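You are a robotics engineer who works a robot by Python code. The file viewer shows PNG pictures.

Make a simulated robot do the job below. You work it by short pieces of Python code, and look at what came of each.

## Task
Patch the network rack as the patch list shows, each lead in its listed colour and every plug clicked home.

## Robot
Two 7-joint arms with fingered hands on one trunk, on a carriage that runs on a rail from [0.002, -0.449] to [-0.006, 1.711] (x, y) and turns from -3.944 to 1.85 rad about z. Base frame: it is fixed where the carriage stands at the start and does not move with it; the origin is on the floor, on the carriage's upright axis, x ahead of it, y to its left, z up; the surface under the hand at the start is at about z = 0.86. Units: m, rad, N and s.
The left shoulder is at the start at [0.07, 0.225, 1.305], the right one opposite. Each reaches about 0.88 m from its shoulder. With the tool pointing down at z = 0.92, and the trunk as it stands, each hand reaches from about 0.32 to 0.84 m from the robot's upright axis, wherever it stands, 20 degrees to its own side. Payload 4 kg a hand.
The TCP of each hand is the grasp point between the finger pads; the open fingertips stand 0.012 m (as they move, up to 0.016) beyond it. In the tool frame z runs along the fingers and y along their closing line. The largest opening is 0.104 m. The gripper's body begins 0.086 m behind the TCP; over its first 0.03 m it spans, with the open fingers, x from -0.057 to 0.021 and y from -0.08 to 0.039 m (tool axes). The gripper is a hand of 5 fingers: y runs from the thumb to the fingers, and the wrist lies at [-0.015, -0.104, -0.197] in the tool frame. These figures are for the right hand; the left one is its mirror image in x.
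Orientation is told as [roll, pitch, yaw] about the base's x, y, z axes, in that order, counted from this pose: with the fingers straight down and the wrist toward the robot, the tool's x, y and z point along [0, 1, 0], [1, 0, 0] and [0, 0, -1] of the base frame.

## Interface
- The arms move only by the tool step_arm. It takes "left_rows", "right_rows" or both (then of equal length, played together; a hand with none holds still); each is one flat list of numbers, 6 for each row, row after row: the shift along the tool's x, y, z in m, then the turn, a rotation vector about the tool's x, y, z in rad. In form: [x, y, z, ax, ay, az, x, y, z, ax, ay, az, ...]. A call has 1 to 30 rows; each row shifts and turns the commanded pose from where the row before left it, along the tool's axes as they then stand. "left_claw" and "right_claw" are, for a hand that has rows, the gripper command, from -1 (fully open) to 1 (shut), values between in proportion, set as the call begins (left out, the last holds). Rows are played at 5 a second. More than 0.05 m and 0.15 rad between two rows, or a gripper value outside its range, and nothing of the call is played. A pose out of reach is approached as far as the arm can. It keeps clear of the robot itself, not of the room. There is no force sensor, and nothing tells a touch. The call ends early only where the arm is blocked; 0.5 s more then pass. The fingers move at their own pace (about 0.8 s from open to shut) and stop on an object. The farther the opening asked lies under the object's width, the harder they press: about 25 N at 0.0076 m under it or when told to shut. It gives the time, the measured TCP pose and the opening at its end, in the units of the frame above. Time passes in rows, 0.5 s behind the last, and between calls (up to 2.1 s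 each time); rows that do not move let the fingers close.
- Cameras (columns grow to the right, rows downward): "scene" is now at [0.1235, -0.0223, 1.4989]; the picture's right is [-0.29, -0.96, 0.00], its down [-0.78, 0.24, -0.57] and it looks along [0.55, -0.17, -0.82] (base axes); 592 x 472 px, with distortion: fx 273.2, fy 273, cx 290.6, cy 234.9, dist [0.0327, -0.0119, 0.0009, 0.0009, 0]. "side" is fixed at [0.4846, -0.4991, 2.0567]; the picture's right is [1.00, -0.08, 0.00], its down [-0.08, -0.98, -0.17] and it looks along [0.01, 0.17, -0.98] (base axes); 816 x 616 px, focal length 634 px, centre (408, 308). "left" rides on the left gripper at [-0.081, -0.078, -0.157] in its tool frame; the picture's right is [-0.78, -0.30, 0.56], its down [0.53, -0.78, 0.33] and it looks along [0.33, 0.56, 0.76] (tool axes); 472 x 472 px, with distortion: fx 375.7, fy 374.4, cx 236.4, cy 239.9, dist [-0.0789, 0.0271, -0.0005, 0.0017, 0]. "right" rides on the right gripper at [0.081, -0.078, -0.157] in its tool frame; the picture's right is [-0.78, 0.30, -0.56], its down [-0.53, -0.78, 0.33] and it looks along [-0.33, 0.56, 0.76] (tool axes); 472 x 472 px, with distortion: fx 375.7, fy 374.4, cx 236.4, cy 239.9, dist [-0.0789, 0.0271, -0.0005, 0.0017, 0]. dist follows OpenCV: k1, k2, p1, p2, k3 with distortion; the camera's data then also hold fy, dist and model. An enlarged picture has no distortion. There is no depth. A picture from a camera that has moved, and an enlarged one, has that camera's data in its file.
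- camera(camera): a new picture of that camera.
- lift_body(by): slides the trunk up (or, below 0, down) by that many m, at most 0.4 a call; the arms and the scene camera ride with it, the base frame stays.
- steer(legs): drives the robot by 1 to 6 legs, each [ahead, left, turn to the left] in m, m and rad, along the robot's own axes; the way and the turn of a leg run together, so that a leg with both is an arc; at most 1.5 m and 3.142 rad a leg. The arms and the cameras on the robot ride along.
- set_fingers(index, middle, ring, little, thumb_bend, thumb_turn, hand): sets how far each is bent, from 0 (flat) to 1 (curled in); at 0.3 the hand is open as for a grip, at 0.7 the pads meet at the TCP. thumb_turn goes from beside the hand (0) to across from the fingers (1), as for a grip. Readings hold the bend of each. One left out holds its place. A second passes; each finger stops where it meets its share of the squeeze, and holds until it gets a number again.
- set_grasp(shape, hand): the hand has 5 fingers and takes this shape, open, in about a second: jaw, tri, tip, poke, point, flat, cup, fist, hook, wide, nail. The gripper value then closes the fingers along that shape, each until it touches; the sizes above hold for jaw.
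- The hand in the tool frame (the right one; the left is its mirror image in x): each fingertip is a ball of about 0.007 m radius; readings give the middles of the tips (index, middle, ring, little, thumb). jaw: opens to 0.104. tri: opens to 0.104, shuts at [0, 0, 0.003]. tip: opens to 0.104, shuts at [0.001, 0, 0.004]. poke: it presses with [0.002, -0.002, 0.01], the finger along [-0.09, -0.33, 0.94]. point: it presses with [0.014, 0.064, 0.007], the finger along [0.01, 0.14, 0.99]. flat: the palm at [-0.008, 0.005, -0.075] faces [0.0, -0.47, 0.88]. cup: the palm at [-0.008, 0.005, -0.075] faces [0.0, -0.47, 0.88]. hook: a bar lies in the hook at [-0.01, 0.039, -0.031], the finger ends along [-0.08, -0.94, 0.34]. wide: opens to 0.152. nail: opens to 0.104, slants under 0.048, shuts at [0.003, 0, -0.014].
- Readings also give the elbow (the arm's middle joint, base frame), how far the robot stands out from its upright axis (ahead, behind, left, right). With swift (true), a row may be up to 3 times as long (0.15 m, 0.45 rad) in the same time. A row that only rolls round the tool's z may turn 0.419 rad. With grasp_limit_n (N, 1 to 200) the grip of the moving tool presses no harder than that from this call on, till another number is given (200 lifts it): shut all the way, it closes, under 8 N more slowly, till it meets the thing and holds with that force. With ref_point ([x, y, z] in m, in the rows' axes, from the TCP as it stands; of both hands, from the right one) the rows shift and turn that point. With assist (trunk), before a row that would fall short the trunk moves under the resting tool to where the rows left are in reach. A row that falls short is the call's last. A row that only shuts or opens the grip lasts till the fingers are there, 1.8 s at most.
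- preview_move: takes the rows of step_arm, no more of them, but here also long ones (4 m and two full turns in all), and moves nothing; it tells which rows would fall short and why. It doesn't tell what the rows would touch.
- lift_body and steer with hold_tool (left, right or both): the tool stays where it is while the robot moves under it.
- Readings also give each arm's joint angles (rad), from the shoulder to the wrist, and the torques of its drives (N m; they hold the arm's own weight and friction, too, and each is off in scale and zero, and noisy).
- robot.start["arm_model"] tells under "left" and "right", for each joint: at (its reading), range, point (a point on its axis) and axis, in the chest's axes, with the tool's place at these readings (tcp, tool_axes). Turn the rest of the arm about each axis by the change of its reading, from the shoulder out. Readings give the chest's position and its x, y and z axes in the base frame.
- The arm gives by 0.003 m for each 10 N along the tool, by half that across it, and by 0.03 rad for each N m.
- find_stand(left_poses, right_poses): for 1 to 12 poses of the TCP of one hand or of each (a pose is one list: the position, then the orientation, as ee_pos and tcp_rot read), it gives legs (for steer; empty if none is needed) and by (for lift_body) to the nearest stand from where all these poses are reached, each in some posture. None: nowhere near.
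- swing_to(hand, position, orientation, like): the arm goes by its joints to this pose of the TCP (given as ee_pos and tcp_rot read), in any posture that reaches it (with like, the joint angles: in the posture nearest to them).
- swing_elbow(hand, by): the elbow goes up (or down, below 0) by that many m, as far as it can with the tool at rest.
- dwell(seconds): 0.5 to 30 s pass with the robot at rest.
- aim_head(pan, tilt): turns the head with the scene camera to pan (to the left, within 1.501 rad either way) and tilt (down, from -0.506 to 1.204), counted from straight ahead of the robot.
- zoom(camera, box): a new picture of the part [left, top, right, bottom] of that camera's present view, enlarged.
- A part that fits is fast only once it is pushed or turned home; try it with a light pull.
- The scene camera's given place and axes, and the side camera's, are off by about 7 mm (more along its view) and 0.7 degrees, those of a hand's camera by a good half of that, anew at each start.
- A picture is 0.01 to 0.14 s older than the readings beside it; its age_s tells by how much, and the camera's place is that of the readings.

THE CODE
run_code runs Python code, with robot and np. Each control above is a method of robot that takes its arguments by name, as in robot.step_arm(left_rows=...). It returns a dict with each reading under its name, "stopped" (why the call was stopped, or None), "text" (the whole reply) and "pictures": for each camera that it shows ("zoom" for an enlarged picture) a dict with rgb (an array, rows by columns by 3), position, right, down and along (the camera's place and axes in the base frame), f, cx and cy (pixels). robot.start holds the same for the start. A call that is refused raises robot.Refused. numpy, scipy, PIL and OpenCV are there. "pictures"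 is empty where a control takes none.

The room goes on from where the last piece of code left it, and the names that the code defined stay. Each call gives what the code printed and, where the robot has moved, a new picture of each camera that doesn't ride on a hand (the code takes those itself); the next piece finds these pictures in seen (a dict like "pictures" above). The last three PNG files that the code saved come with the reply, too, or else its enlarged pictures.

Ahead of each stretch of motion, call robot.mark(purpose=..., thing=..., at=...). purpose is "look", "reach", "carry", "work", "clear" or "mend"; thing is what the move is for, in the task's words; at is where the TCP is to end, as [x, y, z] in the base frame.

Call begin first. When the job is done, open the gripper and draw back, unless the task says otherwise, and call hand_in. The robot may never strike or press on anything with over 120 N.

Request:
begin()

```text
The code runs in /workdir/runs/start0.
clock: 0.0
left_ee_pos: [0.5165, -0.0652, 1.2905]
left_tcp_rot: [-0.001, -0.001, 0.002]
left_finger_gap: 0.1036
left_shape: jaw
left_bend: [0.3, 0.3, 0.3, 0.3, 0.3, 0.97]
left_fingertips: [[-0.006, 0.0575, 0.0024], [0.011, 0.0596, 0.0039], [0.0285, 0.0596, 0.0006], [0.0433, 0.057, -0.0194], [0.0004, -0.059, 0.0021]]
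left_joint angles: [1.866, 0.159, -1.342, 1.655, 1.234, -1.759, 1.426]
left_joint torques: [14.19, 1.07, 5.76, -1.12, -0.84, 0.11, -0.04]
left_elbow: [0.3899, 0.2616, 1.4093]
right_ee_pos: [0.3931, -0.417, 1.2963]
right_tcp_rot: [0.0, 0.0, 0.001]
right_finger_gap: 0.1037
right_shape: jaw
right_bend: [0.3, 0.3, 0.3, 0.3, 0.3, 0.97]
right_fingertips: [[0.0063, 0.0581, 0.0032], [-0.0119, 0.0593, 0.0043], [-0.0276, 0.0589, -0.0004], [-0.0431, 0.057, -0.019], [0.0003, -0.0591, 0.002]]
right_joint angles: [0.578, 2.236, -0.328, 2.131, 2.026, -0.932, 0.316]
right_joint torques: [2.39, 9.29, 5.21, -4.02, -0.32, 0.81, -0.07]
right_elbow: [-0.0258, -0.4965, 1.489]
trunk travel left (down, up): [-0.8, 0.14]
robot x, y, heading: [0.0027, 0.0023, 0.002]
stands out: [0.593, 0.228, 1.931, 0.669]
chest position: [-0.001, 0.0005, 1.3052]
chest axes: [[1.0, 0.0, 0.0], [0.0, 1.0, 0.0], [0.0, 0.0, 1.0]]
head pan, tilt: [-0.295, 0.96]
at 0 s; pictures: scene, side
```

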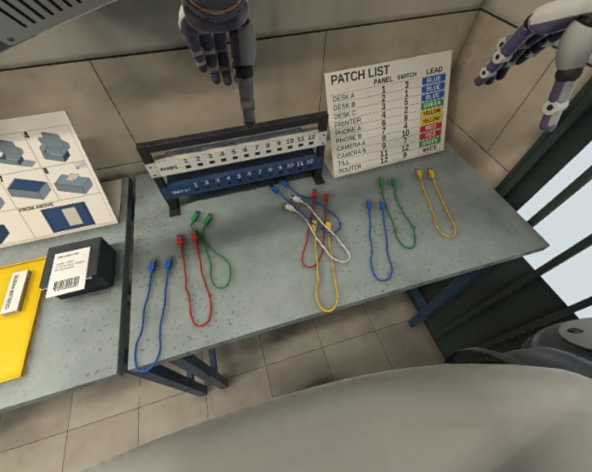

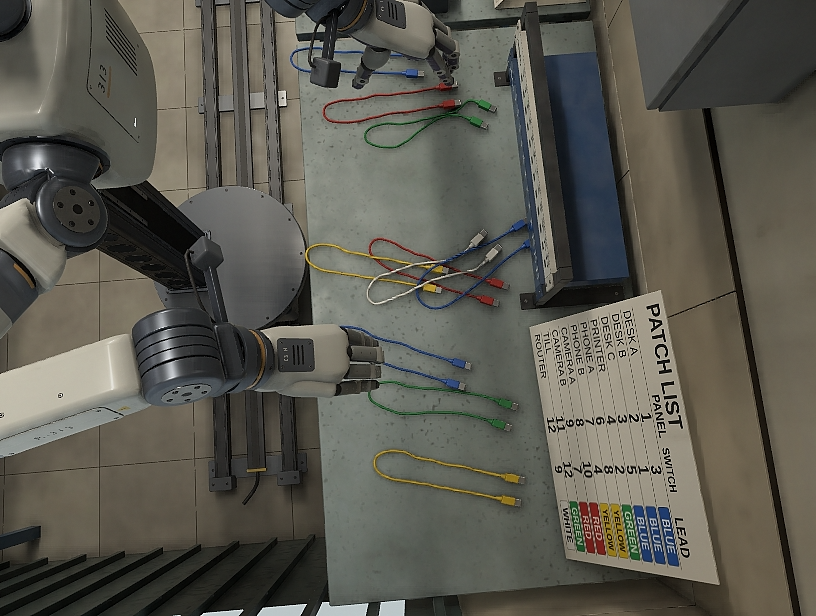

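```python
from PIL import Image
import json
print(robot.start.keys())
for k,v in robot.start.items():
    if k not in ('pictures','text'): print(k, v)
for k,v in robot.start['pictures'].items():
    print(k,{a:b for a,b in v.items() if a!='rgb'})
r=robot.zoom(camera='scene',box=[315,45,465,185]); Image.fromarray(r['pictures']['zoom']['rgb']).save('a.png'); print(r['text'])
r=robot.zoom(camera='scene',box=[130,100,340,230]); Image.fromarray(r['pictures']['zoom']['rgb']).save('b.png')
r=robot.zoom(camera='side',box=[520,290,730,590]); Image.fromarray(r['pictures']['zoom']['rgb']).rotate(90,expand=True).save('c.png')
```

```text
dict_keys(['stopped', 'text', 'clock', 'left_ee_pos', 'left_tcp_rot', 'left_finger_gap', 'left_shape', 'left_bend', 'left_fingertips', 'left_joint angles', 'left_joint torques', 'left_elbow', 'right_ee_pos', 'right_tcp_rot', 'right_finger_gap', 'right_shape', 'right_bend', 'right_fingertips', 'right_joint angles', 'right_joint torques', 'right_elbow', 'trunk travel left (down, up)', 'robot x, y, heading', 'stands out', 'chest position', 'chest axes', 'head pan, tilt', 'pictures', 'arm_model'])
stopped None
clock 0.0
left_ee_pos [0.5165, -0.0652, 1.2905]
left_tcp_rot [-0.001, -0.001, 0.002]
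left_finger_gap 0.1036
left_shape jaw
left_bend [0.3, 0.3, 0.3, 0.3, 0.3, 0.97]
left_fingertips [[-0.006, 0.0575, 0.0024], [0.011, 0.0596, 0.0039], [0.0285, 0.0596, 0.0006], [0.0433, 0.057, -0.0194], [0.0004, -0.059, 0.0021]]
left_joint angles [1.866, 0.159, -1.342, 1.655, 1.234, -1.759, 1.426]
left_joint torques [14.19, 1.07, 5.76, -1.12, -0.84, 0.11, -0.04]
left_elbow [0.3899, 0.2616, 1.4093]
right_ee_pos [0.3931, -0.417, 1.2963]
right_tcp_rot [0.0, 0.0, 0.001]
right_finger_gap 0.1037
right_shape jaw
right_bend [0.3, 0.3, 0.3, 0.3, 0.3, 0.97]
right_fingertips [[0.0063, 0.0581, 0.0032], [-0.0119, 0.0593, 0.0043], [-0.0276, 0.0589, -0.0004], [-0.0431, 0.057, -0.019], [0.0003, -0.0591, 0.002]]
right_joint angles [0.578, 2.236, -0.328, 2.131, 2.026, -0.932, 0.316]
right_joint torques [2.39, 9.29, 5.21, -4.02, -0.32, 0.81, -0.07]
right_elbow [-0.0258, -0.4965, 1.489]
trunk travel left (down, up) [-0.8, 0.14]
robot x, y, heading [0.0027, 0.0023, 0.002]
stands out [0.593, 0.228, 1.931, 0.669]
chest position [-0.001, 0.0005, 1.3052]
chest axes [[1.0, 0.0, 0.0], [0.0, 1.0, 0.0], [0.0, 0.0, 1.0]]
head pan, tilt [-0.295, 0.96]
arm_model {'left': {'at': [1.86576, 0.159, -1.34286, 1.65492, 1.2343, -1.75964, 1.42576], 'range': [[-1.15192, 2.96706], [-0.40143, 2.56563], [-2.56563, 2.56563], [0.03491, 2.51327], [-2.86234, 2.86234], [-2.00713, 2.00713], [-3.00197, 3.00197]], 'point': [[0.07, 0.155, 0.0], [0.07, 0.225, 0.0], [0.1663, 0.2411, 0.0293], [0.3928, 0.2596, 0.1028], [0.412, 0.1616, 0.1332], [0.4125, -0.0499, 0.1845], [0.4455, -0.0498, 0.1406]], 'axis': [[0.0, -1.0, 0.0], [-0.2908, 0.0, 0.9568], [-0.9447, -0.1583, -0.2871], [0.3175, -0.2231, -0.9217], [-0.0021, 0.9718, -0.236], [-0.7903, -0.1462, -0.595], [-0.6014, -0.0005, 0.7989]], 'slides': [False, False, False, False, False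, False, False], 'tcp': [0.5168, -0.0648, -0.0128], 'tool_axes': [[-0.0017, 1.0, -0.0007], [1.0, 0.0017, -0.0005], [-0.0005, -0.0007, -1.0]]}, 'right': {'at': [0.57788, 2.23577, -0.32812, 2.13105, 2.02598, -0.93148, 0.31608], 'range': [[-1.15192, 2.96706], [-0.40143, 2.56563], [-2.56563, 2.56563], [0.03491, 2.51327], [-2.86234, 2.86234], [-2.00713, 2.00713], [-3.00197, 3.00197]], 'point': [[0.07, -0.155, 0.0], [0.07, -0.225, 0.0], [0.0356, -0.3053, 0.0527], [-0.026, -0.4966, 0.1818], [0.0773, -0.4864, 0.1921], [0.288, -0.4321, 0.1885], [0.3211, -0.432, 0.1446]], 'axis': [[0.0, -1.0, 0.0], [-0.8376, 0.0, -0.5462], [-0.337, -0.787, 0.5168], [-0.1369, 0.5841, 0.8001], [0.9682, 0.2498, -0.0166], [0.2484, -0.9505, 0.1868], [0.6024, 0.0006, -0.7982]], 'slides': [False, False, False, False, False, False, False], 'tcp': [0.3926, -0.417, -0.0087], 'tool_axes': [[-0.0003, 1.0, 0.0005], [1.0, 0.0003, 0.0008], [0.0008, 0.0005, -1.0]]}}
scene {'position': array([ 0.1235, -0.0223,  1.4989]), 'right': array([-0.2903, -0.9569,  0.    ]), 'down': array([-0.7837,  0.2378, -0.5738]), 'along': array([ 0.5491, -0.1666, -0.819 ]), 'f': 273.2, 'cx': 290.6, 'cy': 234.9, 'fy': 273.0, 'dist': array([ 0.0327, -0.0119,  0.0009,  0.0009,  0.    ]), 'model': 'radial', 'age_s': 0.107}
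right {'position': array([ 0.3151, -0.3347,  1.4524]), 'right': array([ 0.2964, -0.7757,  0.5572]), 'down': array([-0.7762, -0.5356, -0.3326]), 'along': array([ 0.5564, -0.334 , -0.7608]), 'f': 375.7, 'cx': 236.4, 'cy': 239.9, 'fy': 374.4, 'dist': array([-0.0789,  0.0271, -0.0005,  0.0017,  0.    ]), 'model': 'radial', 'age_s': 0.088}
left {'position': array([ 0.4397, -0.1449,  1.4505]), 'right': array([-0.2941, -0.7773, -0.5561]), 'down': array([-0.779 ,  0.532 , -0.3317]), 'along': array([ 0.5537,  0.3356, -0.7621]), 'f': 375.7, 'cx': 236.4, 'cy': 239.9, 'fy': 374.4, 'dist': array([-0.0789,  0.0271, -0.0005,  0.0017,  0.    ]), 'model': 'radial', 'age_s': 0.113}
side {'position': array([ 0.4846, -0.4991,  2.0567]), 'right': array([ 0.9967, -0.0817,  0.    ]), 'down': array([-0.0804, -0.9813, -0.1749]), 'along': array([ 0.0143,  0.1743, -0.9846]), 'f': 633.8, 'cx': 408.0, 'cy': 308.0, 'age_s': 0.092}
3.44 times; it has an f, cx and cy of its own
at 0 s; pictures: a.png, b.png, c.png
```

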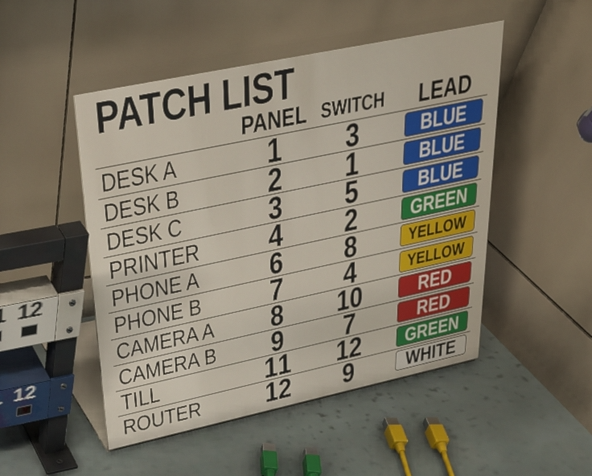

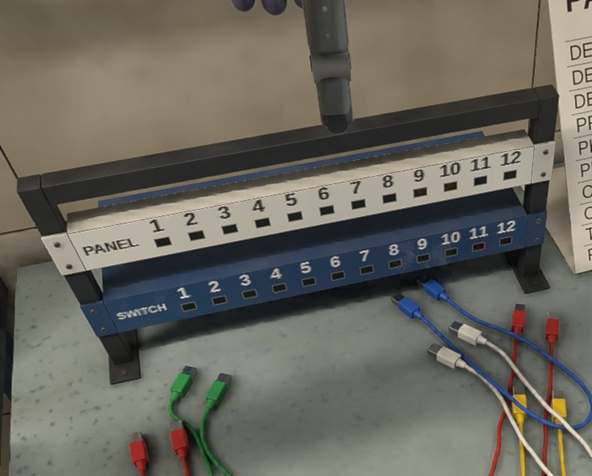

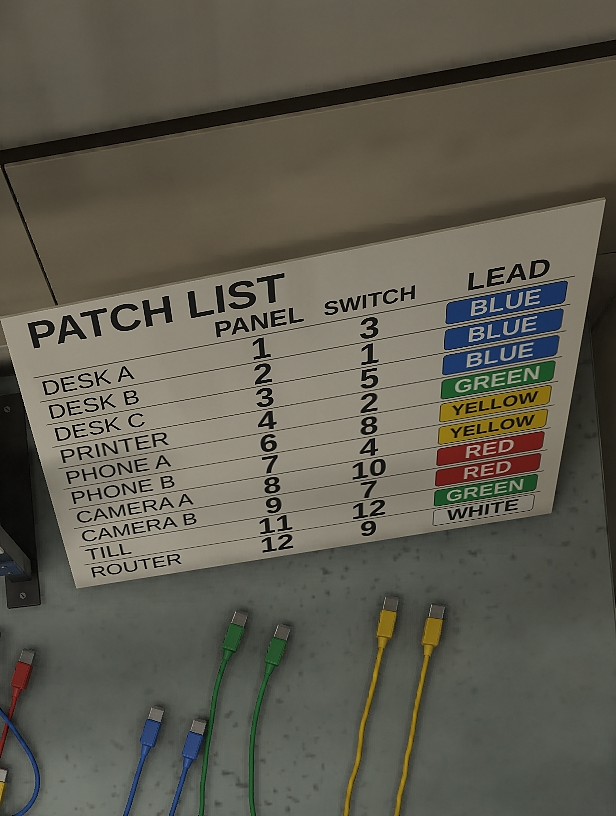

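```python
def Z(cam,box,name=None):
    r=robot.zoom(camera=cam,box=list(box)); p=r['pictures']['zoom']
    if name: Image.fromarray(p['rgb']).save(name)
    return p
zs_pile=Z('side',[290,160,560,364],'a.png')
zs_p2=Z('side',[410,205,546,308],'b.png')
zs_left=Z('side',[280,0,560,211],'c.png')
for p in (zs_pile,zs_p2,zs_left): print(p['rgb'].shape,p['f'],p['cx'],p['cy'],p['along'])
```

```text
(616, 816, 3) 1913.7 356.7 446.9 [ 0.0143  0.1743 -0.9846]
(616, 816, 3) 3790.2 -10.6 616.0 [ 0.0143  0.1743 -0.9846]
(616, 816, 3) 1847.0 373.0 897.6 [ 0.0143  0.1743 -0.9846]
at 0 s; pictures: a.png, b.png, c.png
```

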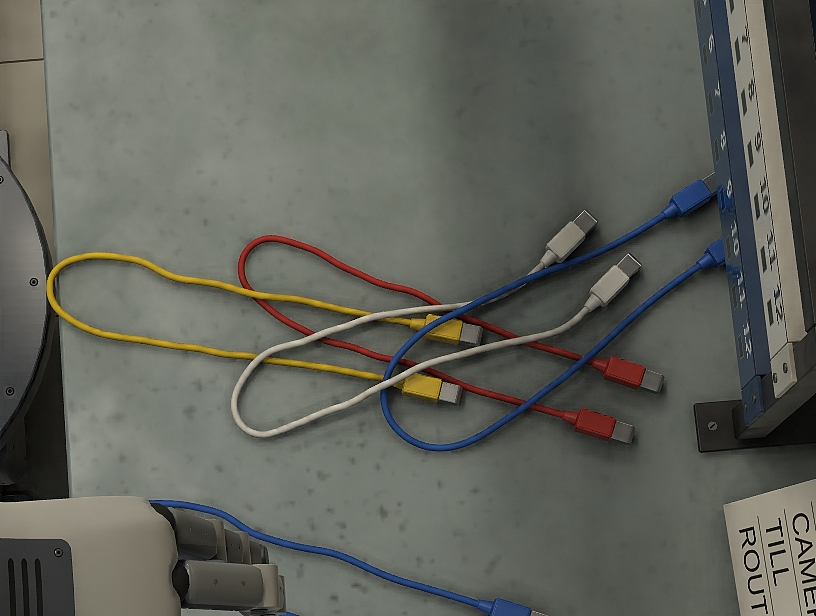

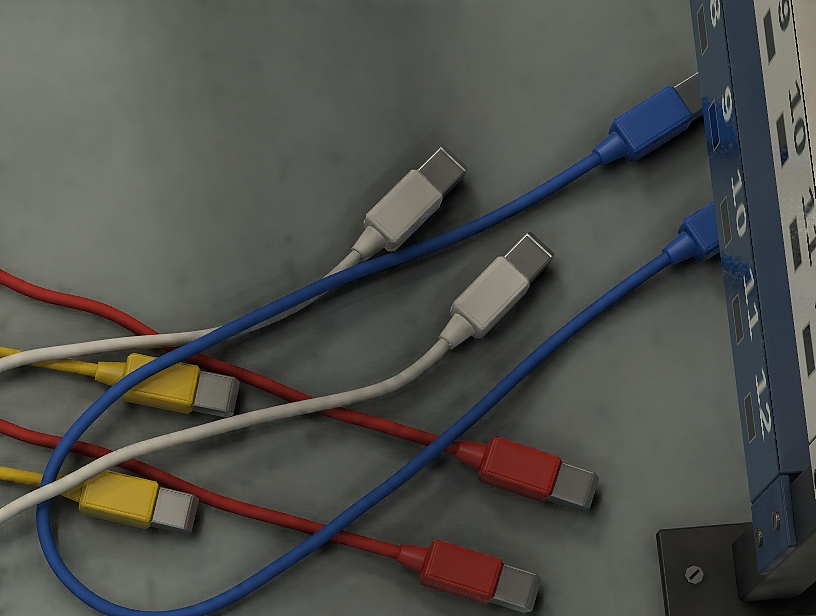

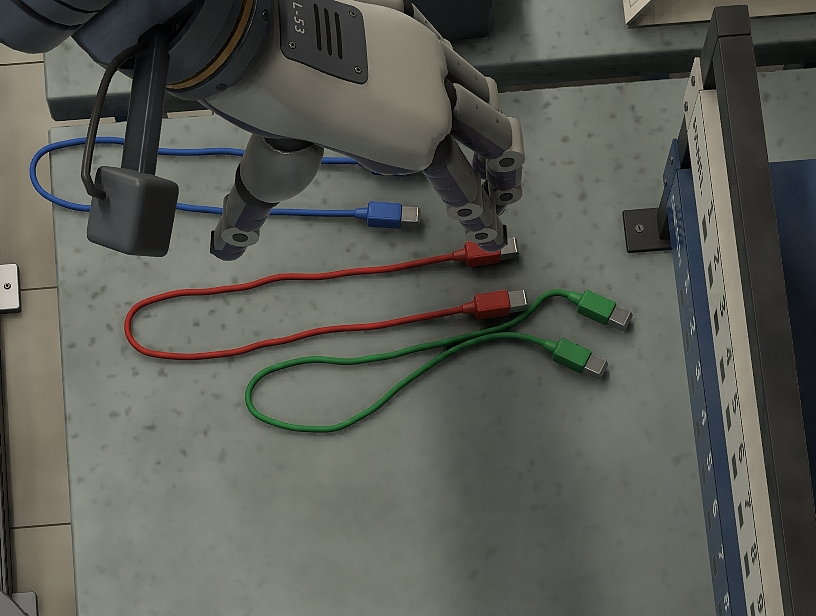

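```python
def C(cam,name=None):
    r=robot.camera(camera=cam); p=r['pictures'][cam]
    if name: Image.fromarray(p['rgb']).save(name)
    return p
cl0=C('left','a.png'); cr0=C('right','b.png')
zc=Z('scene',[255,165,365,253],'c.png')
```

```text
at 0 s; pictures: a.png, b.png, c.png
```

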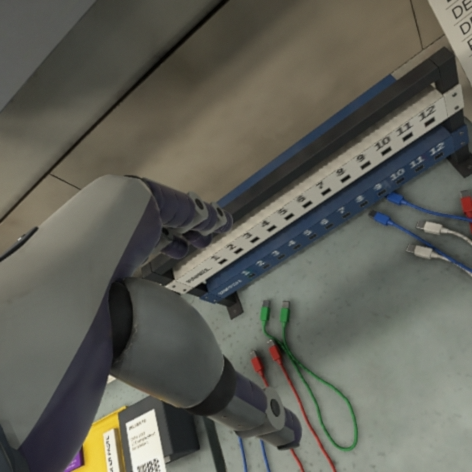

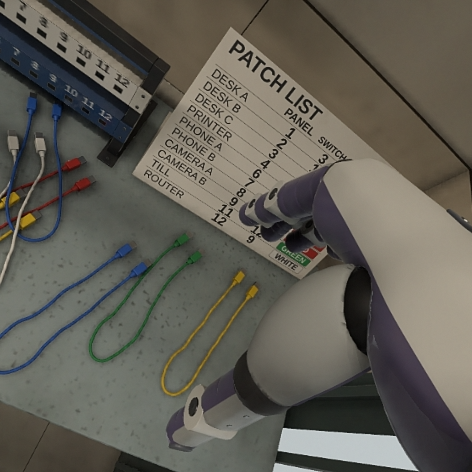

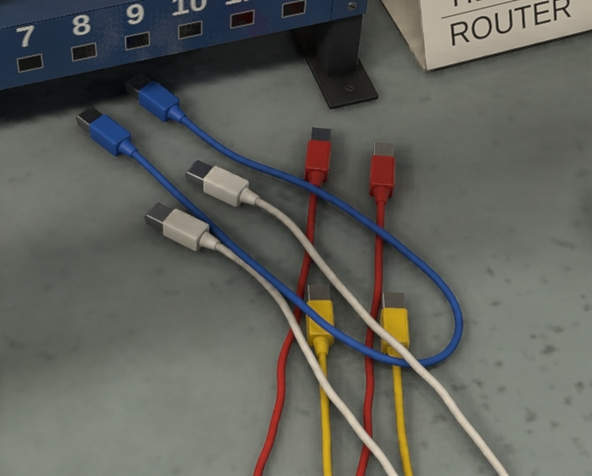

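```python
p1=Z('right',[50,40,160,150],'a.png')
p2=Z('scene',[170,135,269,214],'b.png')
p3=Z('right',[105,215,215,325],'c.png')
```

```text
at 0 s; pictures: a.png, b.png, c.png
```

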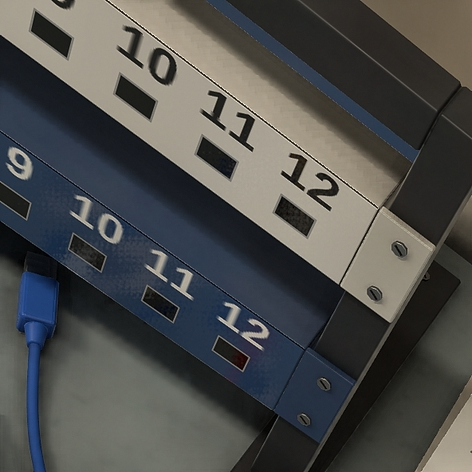

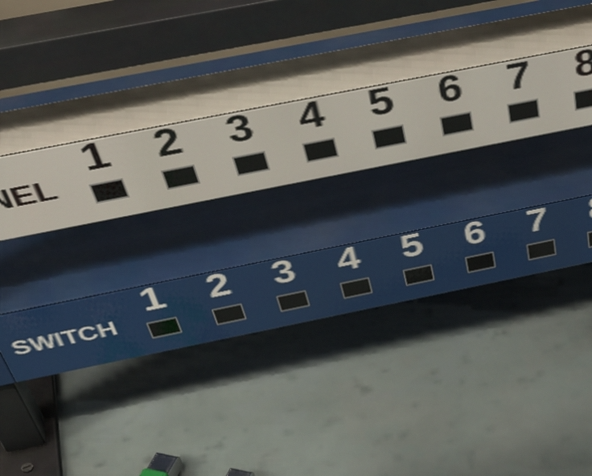

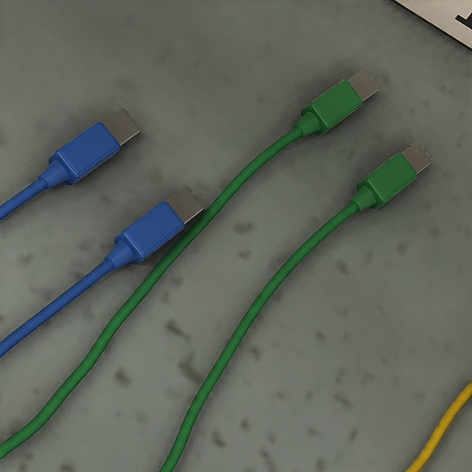

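```python
import cv2, pickle
from scipy.spatial.transform import Rotation as Rot
from scipy.optimize import least_squares
np.set_printoptions(precision=4,suppress=True,linewidth=160)
def camR(p):
    R=np.array([p['right'],p['down'],p['along']],float).T
    U,_,Vt=np.linalg.svd(R); return U@Vt
def nrm(p,uv):
    uv=np.atleast_2d(np.array(uv,float))
    fy=p.get('fy',p['f'])
    if 'dist' in p and p['dist'] is not None:
        K=np.array([[p['f'],0,p['cx']],[0,fy,p['cy']],[0,0,1]])
        return cv2.undistortPoints(uv.reshape(-1,1,2),K,np.array(p['dist'],float)).reshape(-1,2)
    return np.c_[(uv[:,0]-p['cx'])/p['f'],(uv[:,1]-p['cy'])/fy]
def ray(p,uv):
    n=nrm(p,uv); d=(camR(p)@np.c_[n,np.ones(len(n))].T).T
    return np.array(p['position'],float), d/np.linalg.norm(d,axis=1,keepdims=True)
def proj(p,X):
    X=np.atleast_2d(np.array(X,float)); c=(X-np.array(p['position']))@camR(p)
    x=c[:,0]/c[:,2]; y=c[:,1]/c[:,2]
    if 'dist' in p and p['dist'] is not None:
        k1,k2,p1,p2,k3=p['dist']; r2=x*x+y*y; g=1+k1*r2+k2*r2**2+k3*r2**3
        x,y=x*g+2*p1*x*y+p2*(r2+2*x*x), y*g+p1*(r2+2*y*y)+2*p2*x*y
    return np.c_[p['f']*x+p['cx'],p.get('fy',p['f'])*y+p['cy']]
def tri(obs):
    A=np.zeros((3,3));b=np.zeros(3);L=[]
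    for p,uv in obs:
        o,d=ray(p,uv);d=d[0];M=np.eye(3)-np.outer(d,d);A+=M;b+=M@o;L.append((M,o))
    X=np.linalg.solve(A,b)
    return X,[np.linalg.norm(M@(X-o)) for M,o in L]
def onz(p,uv,z):
    o,d=ray(p,uv); return o+d*((z-o[2])/d[:,2])[:,None]
print({k:v for k,v in p1.items() if k!='rgb'})
sc0=robot.start['pictures']['scene']; sd0=robot.start['pictures']['side']
zb=Z('scene',[130,100,340,230])
print('P12',tri([(p1,(294,215)),(zb,(510,174))]))
print('S12',tri([(p1,(232,353)),(zb,(506,240)),(zs_p2,(750,418))]))
print('P1',tri([(p2,(108,191)),(cl0,(218,259))]))
print('S1',tri([(p2,(163,327)),(cl0,(248,281))]))
print('red nose',tri([(zs_p2,(537,593)),(zc,(384,143)),(cr0,(94,180))]))
print('green nose',tri([(zs_left,(630,321)),(zb,(190,367)),(cl0,(267,300))]))
```

```text
{'position': array([ 0.3151, -0.3347,  1.4524]), 'right': array([ 0.2964, -0.7757,  0.5572]), 'down': array([-0.7762, -0.5356, -0.3326]), 'along': array([ 0.5564, -0.334 , -0.7608]), 'f': 1510.8, 'cx': 781.1, 'cy': 837.5, 'age_s': 0.088}
P12 (array([ 0.7259, -0.2632,  1.026 ]), [np.float64(0.002672900438807486), np.float64(0.0026729004388076068)])
S12 (array([ 0.7322, -0.2631,  0.9386]), [np.float64(0.0010053421636996706), np.float64(0.005290272047566705), np.float64(0.004528382096160198)])
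P1 (array([0.7351, 0.0766, 1.0212]), [np.float64(0.007468712506312172), np.float64(0.007468712506312076)])
S1 (array([0.7123, 0.0723, 0.9576]), [np.float64(0.006577765922474077), np.float64(0.006577765922474333)])
red nose (array([ 0.6718, -0.3014,  0.8755]), [np.float64(0.005667375210501349), np.float64(0.004374797894328332), np.float64(0.0013194536993497712)])
green nose (array([0.7089, 0.0926, 0.8756]), [np.float64(0.004093796045082969), np.float64(0.005533963151396971), np.float64(0.0014405341126575086)])
at 0 s; pictures: 014_zoom.png
```

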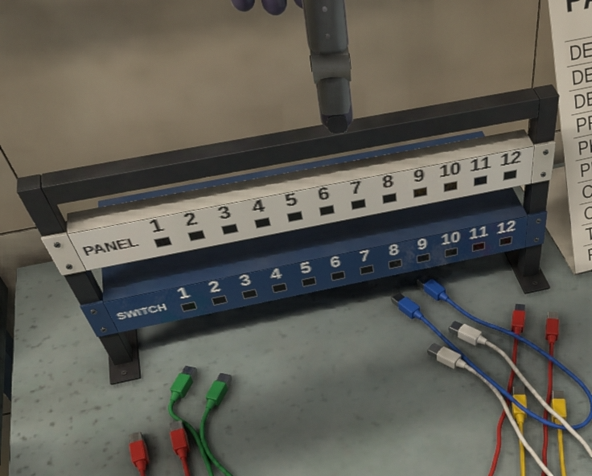

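```python
import time, os
print(os.cpu_count())
SZ={'scene':(592,472),'side':(816,616),'left':(472,472),'right':(472,472)}
def tiles(cam,box,zf=4.0,ov=0.12):
    W,H=SZ[cam]; w,h=W/zf,H/zf
    l,t,r,b=box; l=max(l,0);t=max(t,0);r=min(r,W);b=min(b,H)
    nx=max(1,int(np.ceil((r-l-w)/(w*(1-ov))))+1); ny=max(1,int(np.ceil((b-t-h)/(h*(1-ov))))+1)
    xs=np.linspace(l,r-w,nx) if nx>1 else [min(max((l+r-w)/2,0),W-w)]
    ys=np.linspace(t,b-h,ny) if ny>1 else [min(max((t+b-h)/2,0),H-h)]
    return [Z(cam,[int(round(x)),int(round(y)),int(round(x+w)),int(round(y+h))]) for y in ys for x in xs]
t0=time.time()
ST={}
ST['scene0']=dict(cam='scene',tiles=tiles('scene',[120,100,520,375],5))
ST['side0']=dict(cam='side',tiles=tiles('side',[290,0,640,600],4))
ST['left0']=dict(cam='left',tiles=tiles('left',[150,60,472,472],3.5))
ST['right0']=dict(cam='right',tiles=tiles('right',[0,0,300,440],3.5))
print({k:len(v['tiles']) for k,v in ST.items()},time.time()-t0)
def ortho(tl,O,ex,ey,w,h,res,fix=None):
    # pixel (i,j) -> O+ex*i*res+ey*j*res
    nx,ny=int(round(w/res)),int(round(h/res))
    I,J=np.meshgrid(np.arange(nx),np.arange(ny))
    X=np.array(O)+I.reshape(-1,1)*res*np.array(ex)+J.reshape(-1,1)*res*np.array(ey)
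    out=np.zeros((ny,nx,3),np.uint8);best=np.zeros((ny,nx))
    for p in tl:
        q=fix(p) if fix else p
        uv=proj(q,X); H,W=p['rgb'].shape[:2]
        u=uv[:,0].reshape(ny,nx).astype(np.float32);v=uv[:,1].reshape(ny,nx).astype(np.float32)
        m=np.minimum(np.minimum(u,W-1-u),np.minimum(v,H-1-v))
        if (m>best).any():
            im=cv2.remap(p['rgb'],u,v,cv2.INTER_CUBIC); s=m>best; out[s]=im[s]; best[s]=m[s]
    return out
ims=[ortho(ST[k]['tiles'],[0.82,0.25,0.865],[0,-1,0],[-1,0,0],0.95,0.47,0.001) for k in ST]
Image.fromarray(np.vstack(ims[:2])).save('a.png');Image.fromarray(np.vstack(ims[2:])).save('b.png')
ims=[ortho(ST[k]['tiles'],[0.73,0.18,1.08],[0,-1,0],[0,0,-1],0.52,0.19,0.0007) for k in ST]
Image.fromarray(np.vstack(ims)).save('c.png')
```

```text
2
{'scene0': 16, 'side0': 10, 'left0': 12, 'right0': 12} 32.06299543380737
at 0 s; pictures: a.png, b.png, c.png
```

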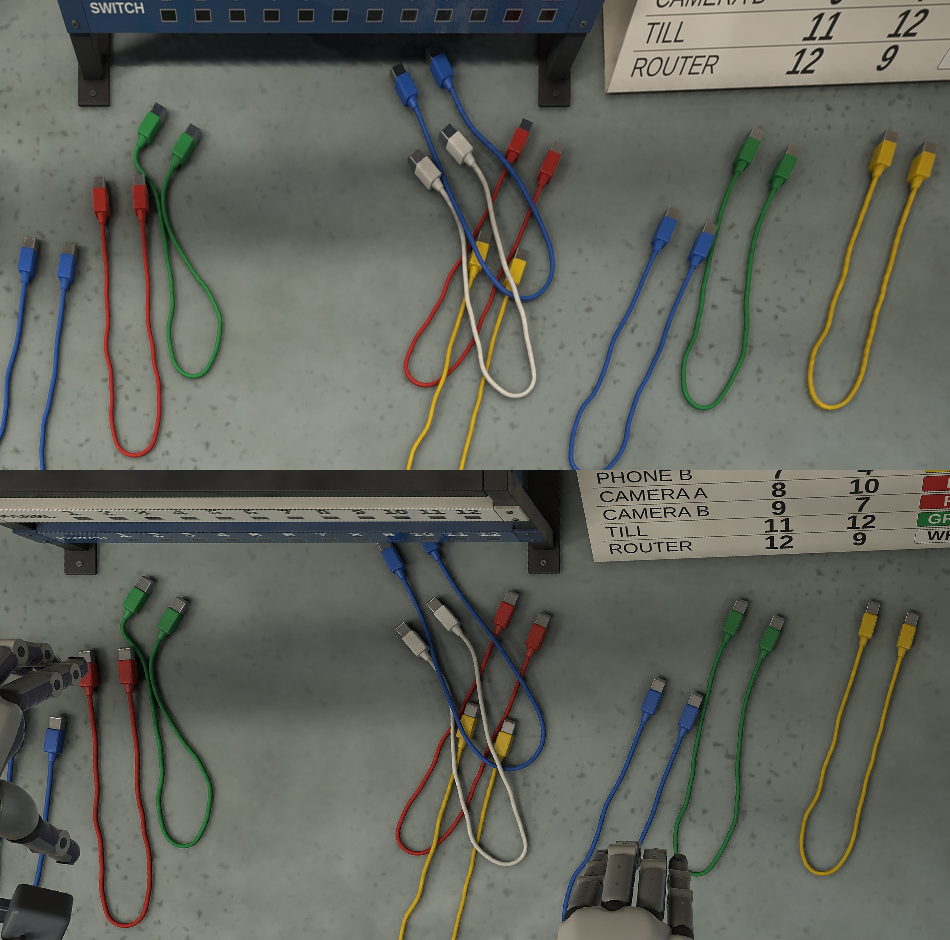

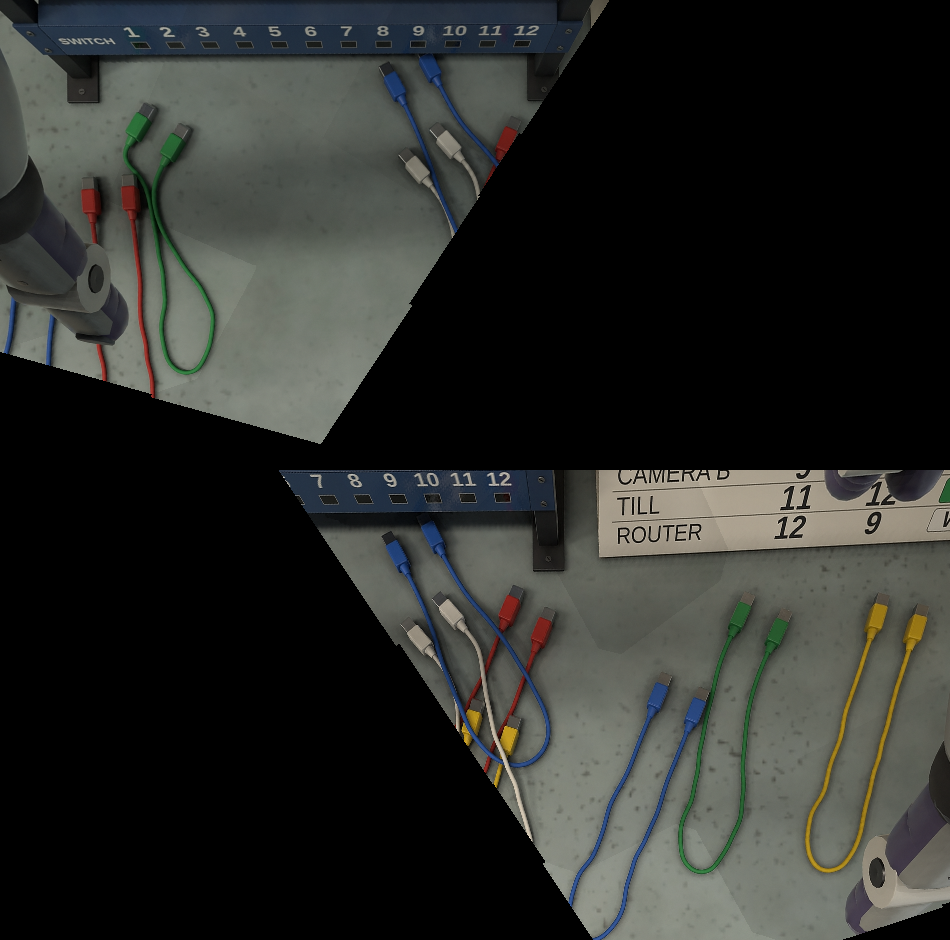

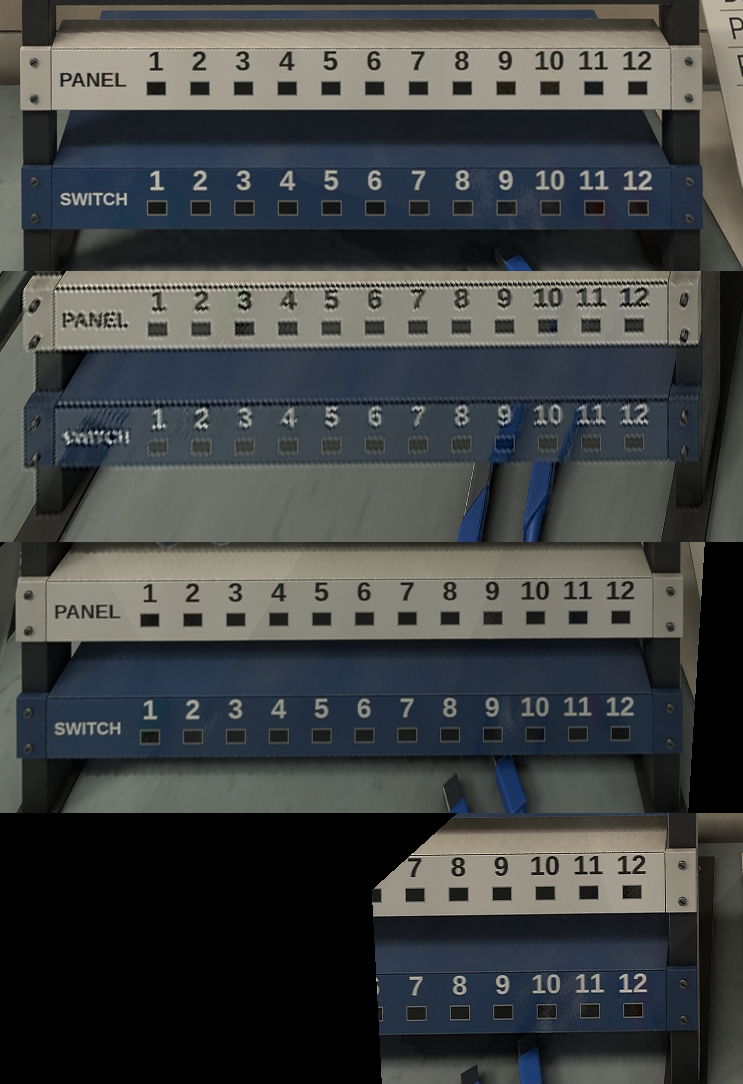

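```python
from scipy import ndimage as ndi
# camera corrections in the camera's own frame: [tx,ty,tz,rx,ry,rz]
COR={c:np.zeros(6) for c in SZ}
def fixp(p,cam,cor=None):
    c=COR[cam] if cor is None else cor
    R=camR(p); q=dict(p); R2=R@Rot.from_rotvec(c[3:]).as_matrix()
    q['position']=np.array(p['position'])+R@c[:3]; q['right'],q['down'],q['along']=R2.T
    return q
def SO(st,O,ex,ey,w,h,res):
    return ortho(st['tiles'],O,ex,ey,w,h,res,fix=lambda p:fixp(p,st['cam']))
def ncoord(st,X):
    q=fixp(st['tiles'][0],st['cam']); c=(np.atleast_2d(X)-q['position'])@camR(q); return c[:,:2]/c[:,2:]
# rack: x0,y0,z0 of switch port 1, yaw, pitch, row gap
RK=np.array([0.73,0.071,0.936,0.0,0.030,0.082])
def port(row,n,rk=None):
    r=RK if rk is None else rk
    v=np.array([-np.sin(r[3]),np.cos(r[3]),0])
    return r[:3]-v*r[4]*(n-1)+np.array([0,0,r[5] if row=='P' else 0])
def subpix(m):
    j,i=np.unravel_index(np.argmax(m),m.shape)
    if not(0<j<m.shape[0]-1 and 0<i<m.shape[1]-1): return None
    dx=(m[j,i-1]-m[j,i+1])/(2*(m[j,i-1]-2*m[j,i]+m[j,i+1])); dy=(m[j-1,i]-m[j+1,i])/(2*(m[j-1,i]-2*m[j,i]+m[j+1,i]))
    return i+dx,j+dy,m[j,i]
def ptemplate(row,res,pw=0.0125,ph=0.0085,b=0.0007):
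    nx,ny=int(0.020/res)|1,int(0.014/res)|1
    x=(np.arange(nx)-nx//2)*res;y=(np.arange(ny)-ny//2)*res
    def box(w,h): return np.outer(np.clip((h/2-abs(y))/res+.5,0,1),np.clip((w/2-abs(x))/res+.5,0,1))
    bg=170 if row=='P' else 55
    T=bg+(110-bg)*box(pw+2*b,ph+2*b)+(30-110)*box(pw,ph)
    return ndi.gaussian_filter(T,0.0003/res).astype(np.float32)
def find_ports(st,search=0.011,res=0.0002,thr=0.5,rows='PS',ns=range(1,13)):
    out={}
    v=np.array([-np.sin(RK[3]),np.cos(RK[3]),0]); ex=-v; ey=np.array([0,0,-1.])
    for row in rows:
        T=ptemplate(row,res)
        for n in ns:
            w=0.020+2*search;h=0.014+2*search
            O=port(row,n)-ex*w/2-ey*h/2
            im=SO(st,O,ex,ey,w,h,res)
            if (im.sum(2)==0).mean()>0.15: continue
            g=im.astype(np.float32).mean(2)
            s=subpix(cv2.matchTemplate(g,T,cv2.TM_CCOEFF_NORMED))
            if s is None or s[2]<thr: continue
            X=O+ex*(s[0]+T.shape[1]//2)*res+ey*(s[1]+T.shape[0]//2)*res
            out[(row,n)]=(ncoord(st,X)[0],s[2],X-port(row,n))
    return out
for k,st in ST.items():
    st['ports']=find_ports(st,search=0.02 if k=='side0' else 0.012,thr=0.3)
    print(k); print(' '.join(f"{a[0]}{a[1]}:{b[1]:.2f}({b[2][1]*1e3:.1f},{b[2][2]*1e3:.1f})" for a,b in st['ports'].items()))
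```

```text
scene0
P1:1.00(-0.1,0.4) P2:1.00(-0.6,0.4) P3:1.00(-1.1,0.4) P4:1.00(-1.7,0.5) P5:1.00(-2.4,0.5) P6:1.00(-2.9,0.5) P7:1.00(-3.6,0.5) P8:1.00(-4.2,0.6) P9:1.00(-4.9,0.6) P10:1.00(-5.6,0.6) P11:1.00(-6.3,0.6) P12:1.00(-7.1,0.7) S1:0.95(-0.7,-1.2) S2:0.95(-1.2,-1.2) S3:0.95(-1.7,-1.3) S4:0.95(-2.2,-1.3) S5:0.94(-2.8,-1.3) S6:0.94(-3.4,-1.3) S7:0.92(-4.1,-1.2) S8:0.94(-4.7,-1.2) S9:0.93(-5.4,-1.2) S10:0.92(-6.1,-1.2) S11:0.94(-6.8,-1.2) S12:0.93(-7.5,-1.2)
side0
P6:0.52(11.8,-13.5) P8:0.55(4.1,-13.9) P9:0.44(-16.4,-0.6) P10:0.44(13.6,-0.6) P11:0.54(2.0,-13.4) P12:0.46(17.4,-11.8) S5:0.35(-3.5,12.5) S6:0.34(-5.8,12.9) S7:0.34(-3.6,13.1) S8:0.34(-0.2,13.3) S9:0.40(1.0,6.4) S10:0.44(-11.4,7.0) S11:0.44(18.6,7.0) S12:0.33(-5.0,14.5)
left0
P1:1.00(4.5,7.6) P2:1.00(4.4,7.8) P3:1.00(4.2,7.9) P4:1.00(4.2,8.2) P5:1.00(4.2,8.4) P6:1.00(4.2,8.6) P7:1.00(4.2,8.8) P8:1.00(4.3,8.9) P9:0.99(4.3,9.1) P10:1.00(4.5,9.3) P11:1.00(4.6,9.5) P12:1.00(4.8,9.6) S1:0.94(4.4,7.8) S2:0.95(4.3,8.0) S3:0.96(4.2,8.3) S4:0.96(4.2,8.5) S5:0.96(4.2,8.7) S6:0.96(4.2,8.9) S7:0.96(4.3,9.2) S8:0.96(4.3,9.4) S9:0.94(4.4,9.6) S10:0.95(4.6,9.8) S11:0.96(4.8,10.0) S12:0.96(5.0,10.3)
right0
P7:0.99(-1.3,5.0) P8:0.99(-1.6,5.4) P9:0.99(-2.0,5.8) P10:0.99(-2.4,6.2) P11:0.99(-2.8,6.6) P12:0.99(-3.1,7.0) S7:0.89(-2.2,4.0) S8:0.89(-2.6,4.5) S9:0.89(-3.0,4.9) S10:0.82(-3.3,5.4) S11:0.89(-3.7,5.8) S12:0.90(-4.0,6.2)
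at 0 s; pictures: none, as the robot has not moved
```

```python
ZT=0.862
TO=np.array([0.80,0.25,0]);TEX=np.array([0,-1.,0]);TEY=np.array([-1.,0,0]);TRES=0.0005
def table_img(st,z=None):
    z=ZT if z is None else z
    im=SO(st,TO+[0,0,z],TEX,TEY,0.95,0.45,TRES)
    f=im.astype(np.float32); g=f.mean(2)
    fs=ndi.gaussian_filter(f,(1.5,1.5,0)); gs=fs.mean(2)
    sat=(fs.max(2)-fs.min(2))/(gs+1)
    med=cv2.medianBlur(g.astype(np.uint8),61).astype(np.float32)
    bad=(sat>0.22)|(g<25)|(gs>med*1.25)|(gs<med*0.62)
    bad=ndi.binary_dilation(bad,iterations=10)
    ok=(~bad).astype(np.float32)
    lg=np.log(g+1)
    hp=(ndi.gaussian_filter(lg*ok,1.5)/(ndi.gaussian_filter(ok,1.5)+1e-6)-ndi.gaussian_filter(lg*ok,7)/(ndi.gaussian_filter(ok,7)+1e-6))*ok
    return np.clip(hp,-0.15,0.05).astype(np.float32),ok
def match_table(A,B,sa,sb,search=30,P=40,step=50,thr=0.55,z=None):
    z=ZT if z is None else z
    out=[]
    (a,oa),(b,ob)=A,B
    for j in range(P+search,a.shape[0]-P-search,step):
        for i in range(P+search,a.shape[1]-P-search,step):
            if oa[j-P:j+P+1,i-P:i+P+1].mean()<0.55 or ob[j-P:j+P+1,i-P:i+P+1].mean()<0.55: continue
            s=subpix(cv2.matchTemplate(b[j-P-search:j+P+search+1,i-P-search:i+P+search+1],a[j-P:j+P+1,i-P:i+P+1],cv2.TM_CCOEFF_NORMED))
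            if s is None or s[2]<thr: continue
            Xa=TO+[0,0,z]+TEX*i*TRES+TEY*j*TRES; Xb=Xa+(TEX*(s[0]-search)+TEY*(s[1]-search))*TRES
            if Xa[0]>0.70 and Xa[1]<-0.28 : continue
            if Xa[0]>0.72: continue
            out.append((ncoord(sa,Xa)[0],ncoord(sb,Xb)[0],s[2],Xa,Xb-Xa))
    return out
def all_table(search,thr=0.55):
    TI={k:table_img(ST[k]) for k in ('scene0','side0','left0','right0')}
    M={}
    for a,b in [('side0','scene0'),('side0','left0'),('side0','right0'),('scene0','left0'),('scene0','right0')]:
        M[a,b]=match_table(TI[a],TI[b],ST[a],ST[b],search=search,thr=thr)
        d=np.array([m[4] for m in M[a,b]])
        print(a,b,len(d),np.median(d,0)*1e3 if len(d) else '', d.std(0)*1e3 if len(d) else '')
    return M,TI
TM,TI=all_table(44)
Image.fromarray(np.clip(np.vstack([TI[k][0][::2,::2] for k in ('scene0','side0')])*1500+160,0,255).astype(np.uint8)).save('a.png')
```

```text
side0 scene0 262 [ -1.6614 -10.029    0.    ] [1.3121 1.1431 0.    ]
side0 left0 102 [ 3.0433 -1.8611  0.    ] [0.7094 0.6028 0.    ]
side0 right0 121 [ 3.3611 -5.8214  0.    ] [0.8028 0.8913 0.    ]
scene0 left0 106 [3.923  8.8709 0.    ] [0.7226 1.2341 0.    ]
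scene0 right0 127 [6.4864 4.0601 0.    ] [1.2012 1.1166 0.    ]
at 0 s; pictures: a.png
```

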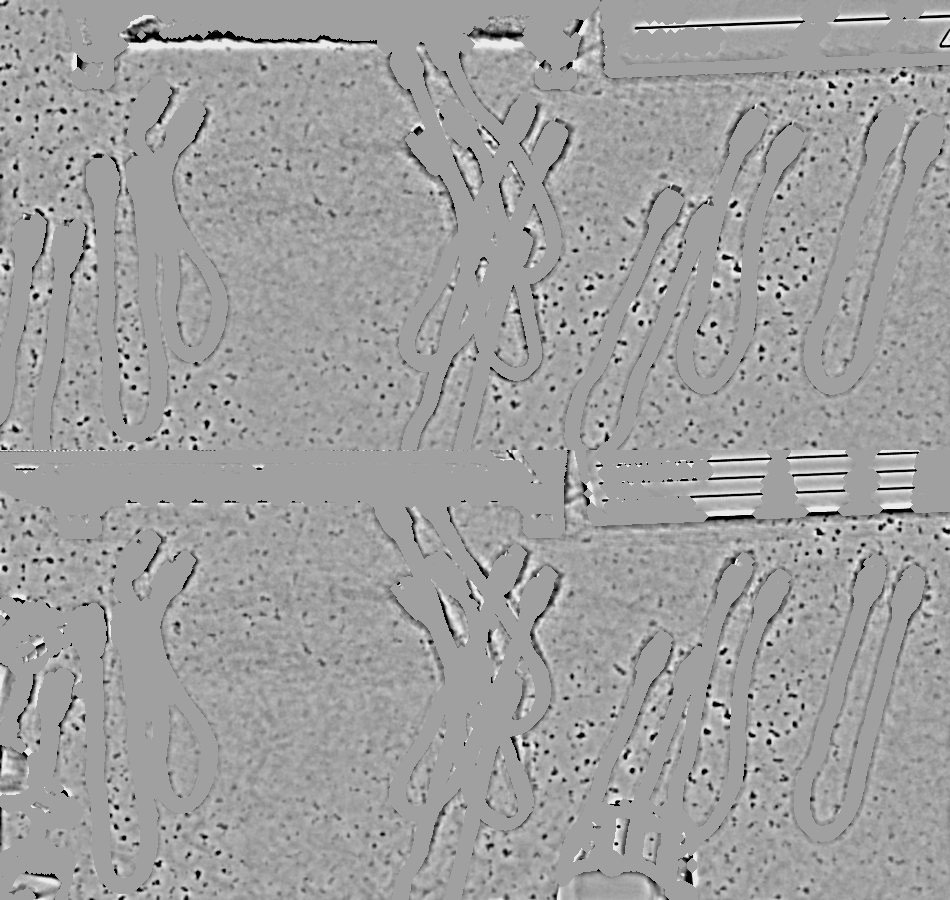

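```python
# check the pixel-centre convention on two enlargements of the same place
for cam,b1,b2,X in [('side',[400,380,536,483],[330,330,738,638-22],[0.56,-0.42,0.862]),('right',[100,200,180,280],[40,140,276,376],[0.60,-0.40,0.862])]:
    a=Z(cam,b1);b=Z(cam,b2)
    ia=ortho([a],np.array(X)+[0.04,0.04,0],TEX,TEY,0.08,0.08,0.0002).mean(2).astype(np.float32)
    ib=ortho([b],np.array(X)+[0.04,0.04,0],TEX,TEY,0.08,0.08,0.0002).mean(2).astype(np.float32)
    s=subpix(cv2.matchTemplate(ib,ia[20:-20,20:-20],cv2.TM_CCOEFF_NORMED))
    d=(TEX*(s[0]-20)+TEY*(s[1]-20))*0.0002
    Xc=np.array(X)
    print(cam,a['f'],b['f'],'shift in px of coarse',proj(b,Xc+d)-proj(b,Xc),'expect for -0.5:',-0.5*(1-b['f']/a['f']))
```

```text
side 3790.2 1267.5 shift in px of coarse [[-0.2785 -0.2367]] expect for -0.5: -0.3327924647775843
right 2171.1 726.7 shift in px of coarse [[-0.2944 -0.2999]] expect for -0.5: -0.3326424393164755
at 0 s; pictures: 066_zoom.png, 067_zoom.png, 068_zoom.png
```

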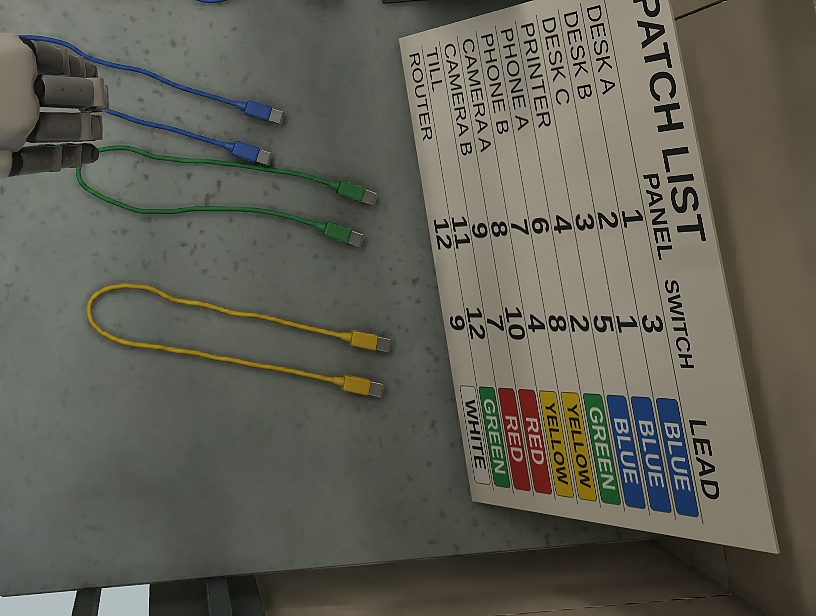

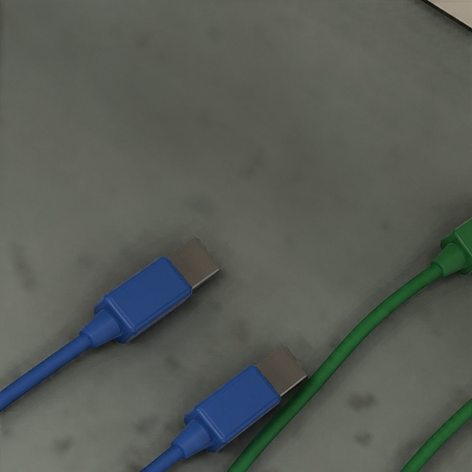

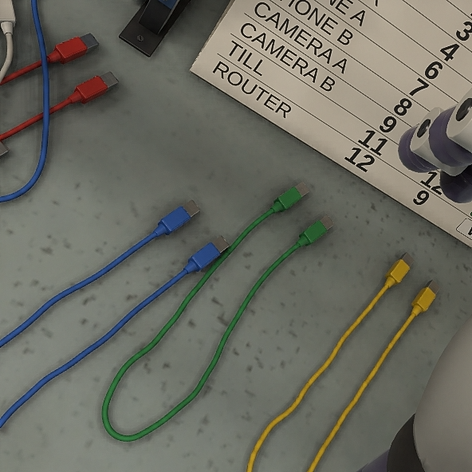

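```python
_nrm,_proj=nrm,proj
def nrm(p,uv): return _nrm(p,np.atleast_2d(np.array(uv,float))+0.5)
def proj(p,X): return _proj(p,X)-0.5
CAMS=['scene','side','left','right']
PRI={'scene':[.005,.005,.009,.010,.010,.010],'side':[.005,.005,.009,.010,.010,.010],'left':[.003,.003,.005,.006,.006,.006],'right':[.003,.003,.005,.006,.006,.006]}
def st_pose(st,cor,extra=None):
    p=st['tiles'][0]; R=camR(p); c=cor[st['cam']]
    o=np.array(p['position'])+R@c[:3]; R2=R@Rot.from_rotvec(c[3:]).as_matrix()
    if extra is not None: o=o+extra[:3]; R2=Rot.from_rotvec(extra[3:]).as_matrix()@R2
    return o,R2
def bundle(verbose=True):
    global RK,ZT
    keys=list(ST); ek=[k for k in keys if ST[k]['cam']!='side']
    TMa={k:(np.array([m[0] for m in v]),np.array([m[1] for m in v])) for k,v in TM.items() if len(v)}
    def unpack(x):
        cor={c:x[6*i:6*i+6] for i,c in enumerate(CAMS)}
        ex={k:x[31+6*i:37+6*i] for i,k in enumerate(ek)}
        return cor,x[24:30],x[30],ex
    def res(x,parts=False):
        cor,rk,zt,ex=unpack(x); P={k:st_pose(ST[k],cor,ex.get(k)) for k in keys}; r={}
        r['pri']=np.concatenate([cor[c]/PRI[c] for c in CAMS])
        r['ex']=np.concatenate([ex[k]/np.array([.0004]*3+[.001]*3) for k in ek])
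        for k in keys:
            pt=ST[k].get('ports')
            if not pt: continue
            o,R=P[k]; X=np.array([port(a[0],a[1],rk) for a in pt]); c=(X-o)@R
            r['p'+k]=((c[:,:2]/c[:,2:]-np.array([b[0] for b in pt.values()]))*c[:,2:]).ravel()/0.00015
        for (a,b),(na,nb) in TMa.items():
            Xs=[]
            for k,n in((a,na),(b,nb)):
                o,R=P[k];d=np.c_[n,np.ones(len(n))]@R.T; Xs.append(o+d*((zt-o[2])/d[:,2])[:,None])
            r['t'+a+b]=(Xs[0]-Xs[1])[:,:2].ravel()/0.0004
        if parts: return r
        return np.concatenate(list(r.values()))
    x0=np.concatenate([COR[c] for c in CAMS]+[RK,[ZT]]+[ST[k].get('ex',np.zeros(6)) for k in ek])
    s=least_squares(res,x0,loss='soft_l1',f_scale=2.0,x_scale=0.001)
    cor,RK,ZT,ex=unpack(s.x)
    for c in CAMS: COR[c]=cor[c].copy()
    for k in ek: ST[k]['ex']=ex[k].copy()
    sd=np.sqrt(np.diag(np.linalg.inv(s.jac.T@s.jac)))
    if verbose:
        for i,c in enumerate(CAMS): print(c,np.round(COR[c]*1e3,1),'+-',np.round(sd[6*i:6*i+6]*1e3,1))
        print('RK',np.round(RK,5),'+-',np.round(sd[24:30]*1e3,2),'ZT',round(ZT,5),round(sd[30]*1e3,2))
        print({k:round(float(np.sqrt(np.mean(v**2))),2) for k,v in res(s.x,True).items()})
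ST['side0']['ports']={}
for st in ST.values():
    if st['cam']!='side': st['ports']=find_ports(st,search=0.012)
TM,TI=all_table(44)
bundle()
for st in ST.values():
    st['ports']=find_ports(st,search=0.004,thr=0.4 if st['cam']=='side' else 0.7)
print(' '.join(f"{a[0]}{a[1]}:{b[1]:.2f}({b[2][1]*1e3:.1f},{b[2][2]*1e3:.1f})" for a,b in ST['side0']['ports'].items()))
TM,TI=all_table(8,0.65)
bundle()
```

```text
side0 scene0 262 [-2.3363 -9.9125  0.    ] [1.3364 1.2485 0.    ]
side0 left0 104 [ 2.5184 -1.6678  0.    ] [0.8645 0.8044 0.    ]
side0 right0 122 [ 3.0482 -5.9233  0.    ] [0.7738 0.8964 0.    ]
scene0 left0 106 [4.0256 8.965  0.    ] [0.757  1.2284 0.    ]
scene0 right0 130 [6.7993 3.8179 0.    ] [1.2049 1.1251 0.    ]
scene [ 57.2 -84.2  64.6  -3.7 -10.4  -5.2] +- [15.9 10.4 10.3  1.1  2.4  3.3]
side [-50.1 -43.  218.1  -0.1  -1.8  -0.7] +- [10.7 12.6 26.5  0.9  1.4  3.8]
left [ 33.7  -2.9 -40.5  -0.7   2.9   1.8] +- [14.6  3.4  9.6  2.5  1.8  3.1]
right [ -8.9 -28.1  -6.3   1.7 -10.2   5.1] +- [ 6.1 13.2  6.2  2.5  1.8  3.1]
RK [ 0.6009 -0.0414  1.1274  0.0032  0.0198  0.0544] +- [18.98 19.93 22.77  3.9   1.28  3.52] ZT 1.08326 25.52
{'pri': 7.97, 'ex': 0.15, 'pscene0': 0.15, 'pleft0': 0.1, 'pright0': 0.17, 'tside0scene0': 0.79, 'tside0left0': 0.98, 'tside0right0': 0.6, 'tscene0left0': 0.4, 'tscene0right0': 0.64}
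P1:0.63(-1.4,-1.0) P2:0.62(-1.5,-1.1) P3:0.63(1.5,-1.0) P4:0.63(-1.4,-1.1) P5:0.63(-1.5,-1.1) P6:0.64(-1.3,-1.0) P7:0.64(-1.3,-1.1) P8:0.64(1.3,-1.1) P9:0.64(-1.3,-1.1) P10:0.64(-1.4,-1.1) P11:0.63(-1.3,-1.1) P12:0.63(1.3,-1.1)
side0 scene0 137 [-0.0354  0.1436  0.    ] [0.144  0.2116 0.    ]
side0 left0 37 [0.0912 0.169  0.    ] [0.1943 0.3111 0.    ]
side0 right0 42 [-0.0311 -0.1684  0.    ] [0.1064 0.1134 0.    ]
scene0 left0 35 [0.0964 0.1061 0.    ] [0.1088 0.2355 0.    ]
scene0 right0 50 [ 0.0372 -0.2968  0.    ] [0.0861 0.161  0.    ]
Traceback (most recent call last):
  File "code10", line 55, in <module>
    bundle()
    ~~~~~~^^
  File "code10", line 41, in bundle
    sd=np.sqrt(np.diag(np.linalg.inv(s.jac.T@s.jac)))
                       ~~~~~~~~~~~~~^^^^^^^^^^^^^^^
numpy.linalg.LinAlgError: Singular matrix
at 0 s; pictures: none, as the robot has not moved
```

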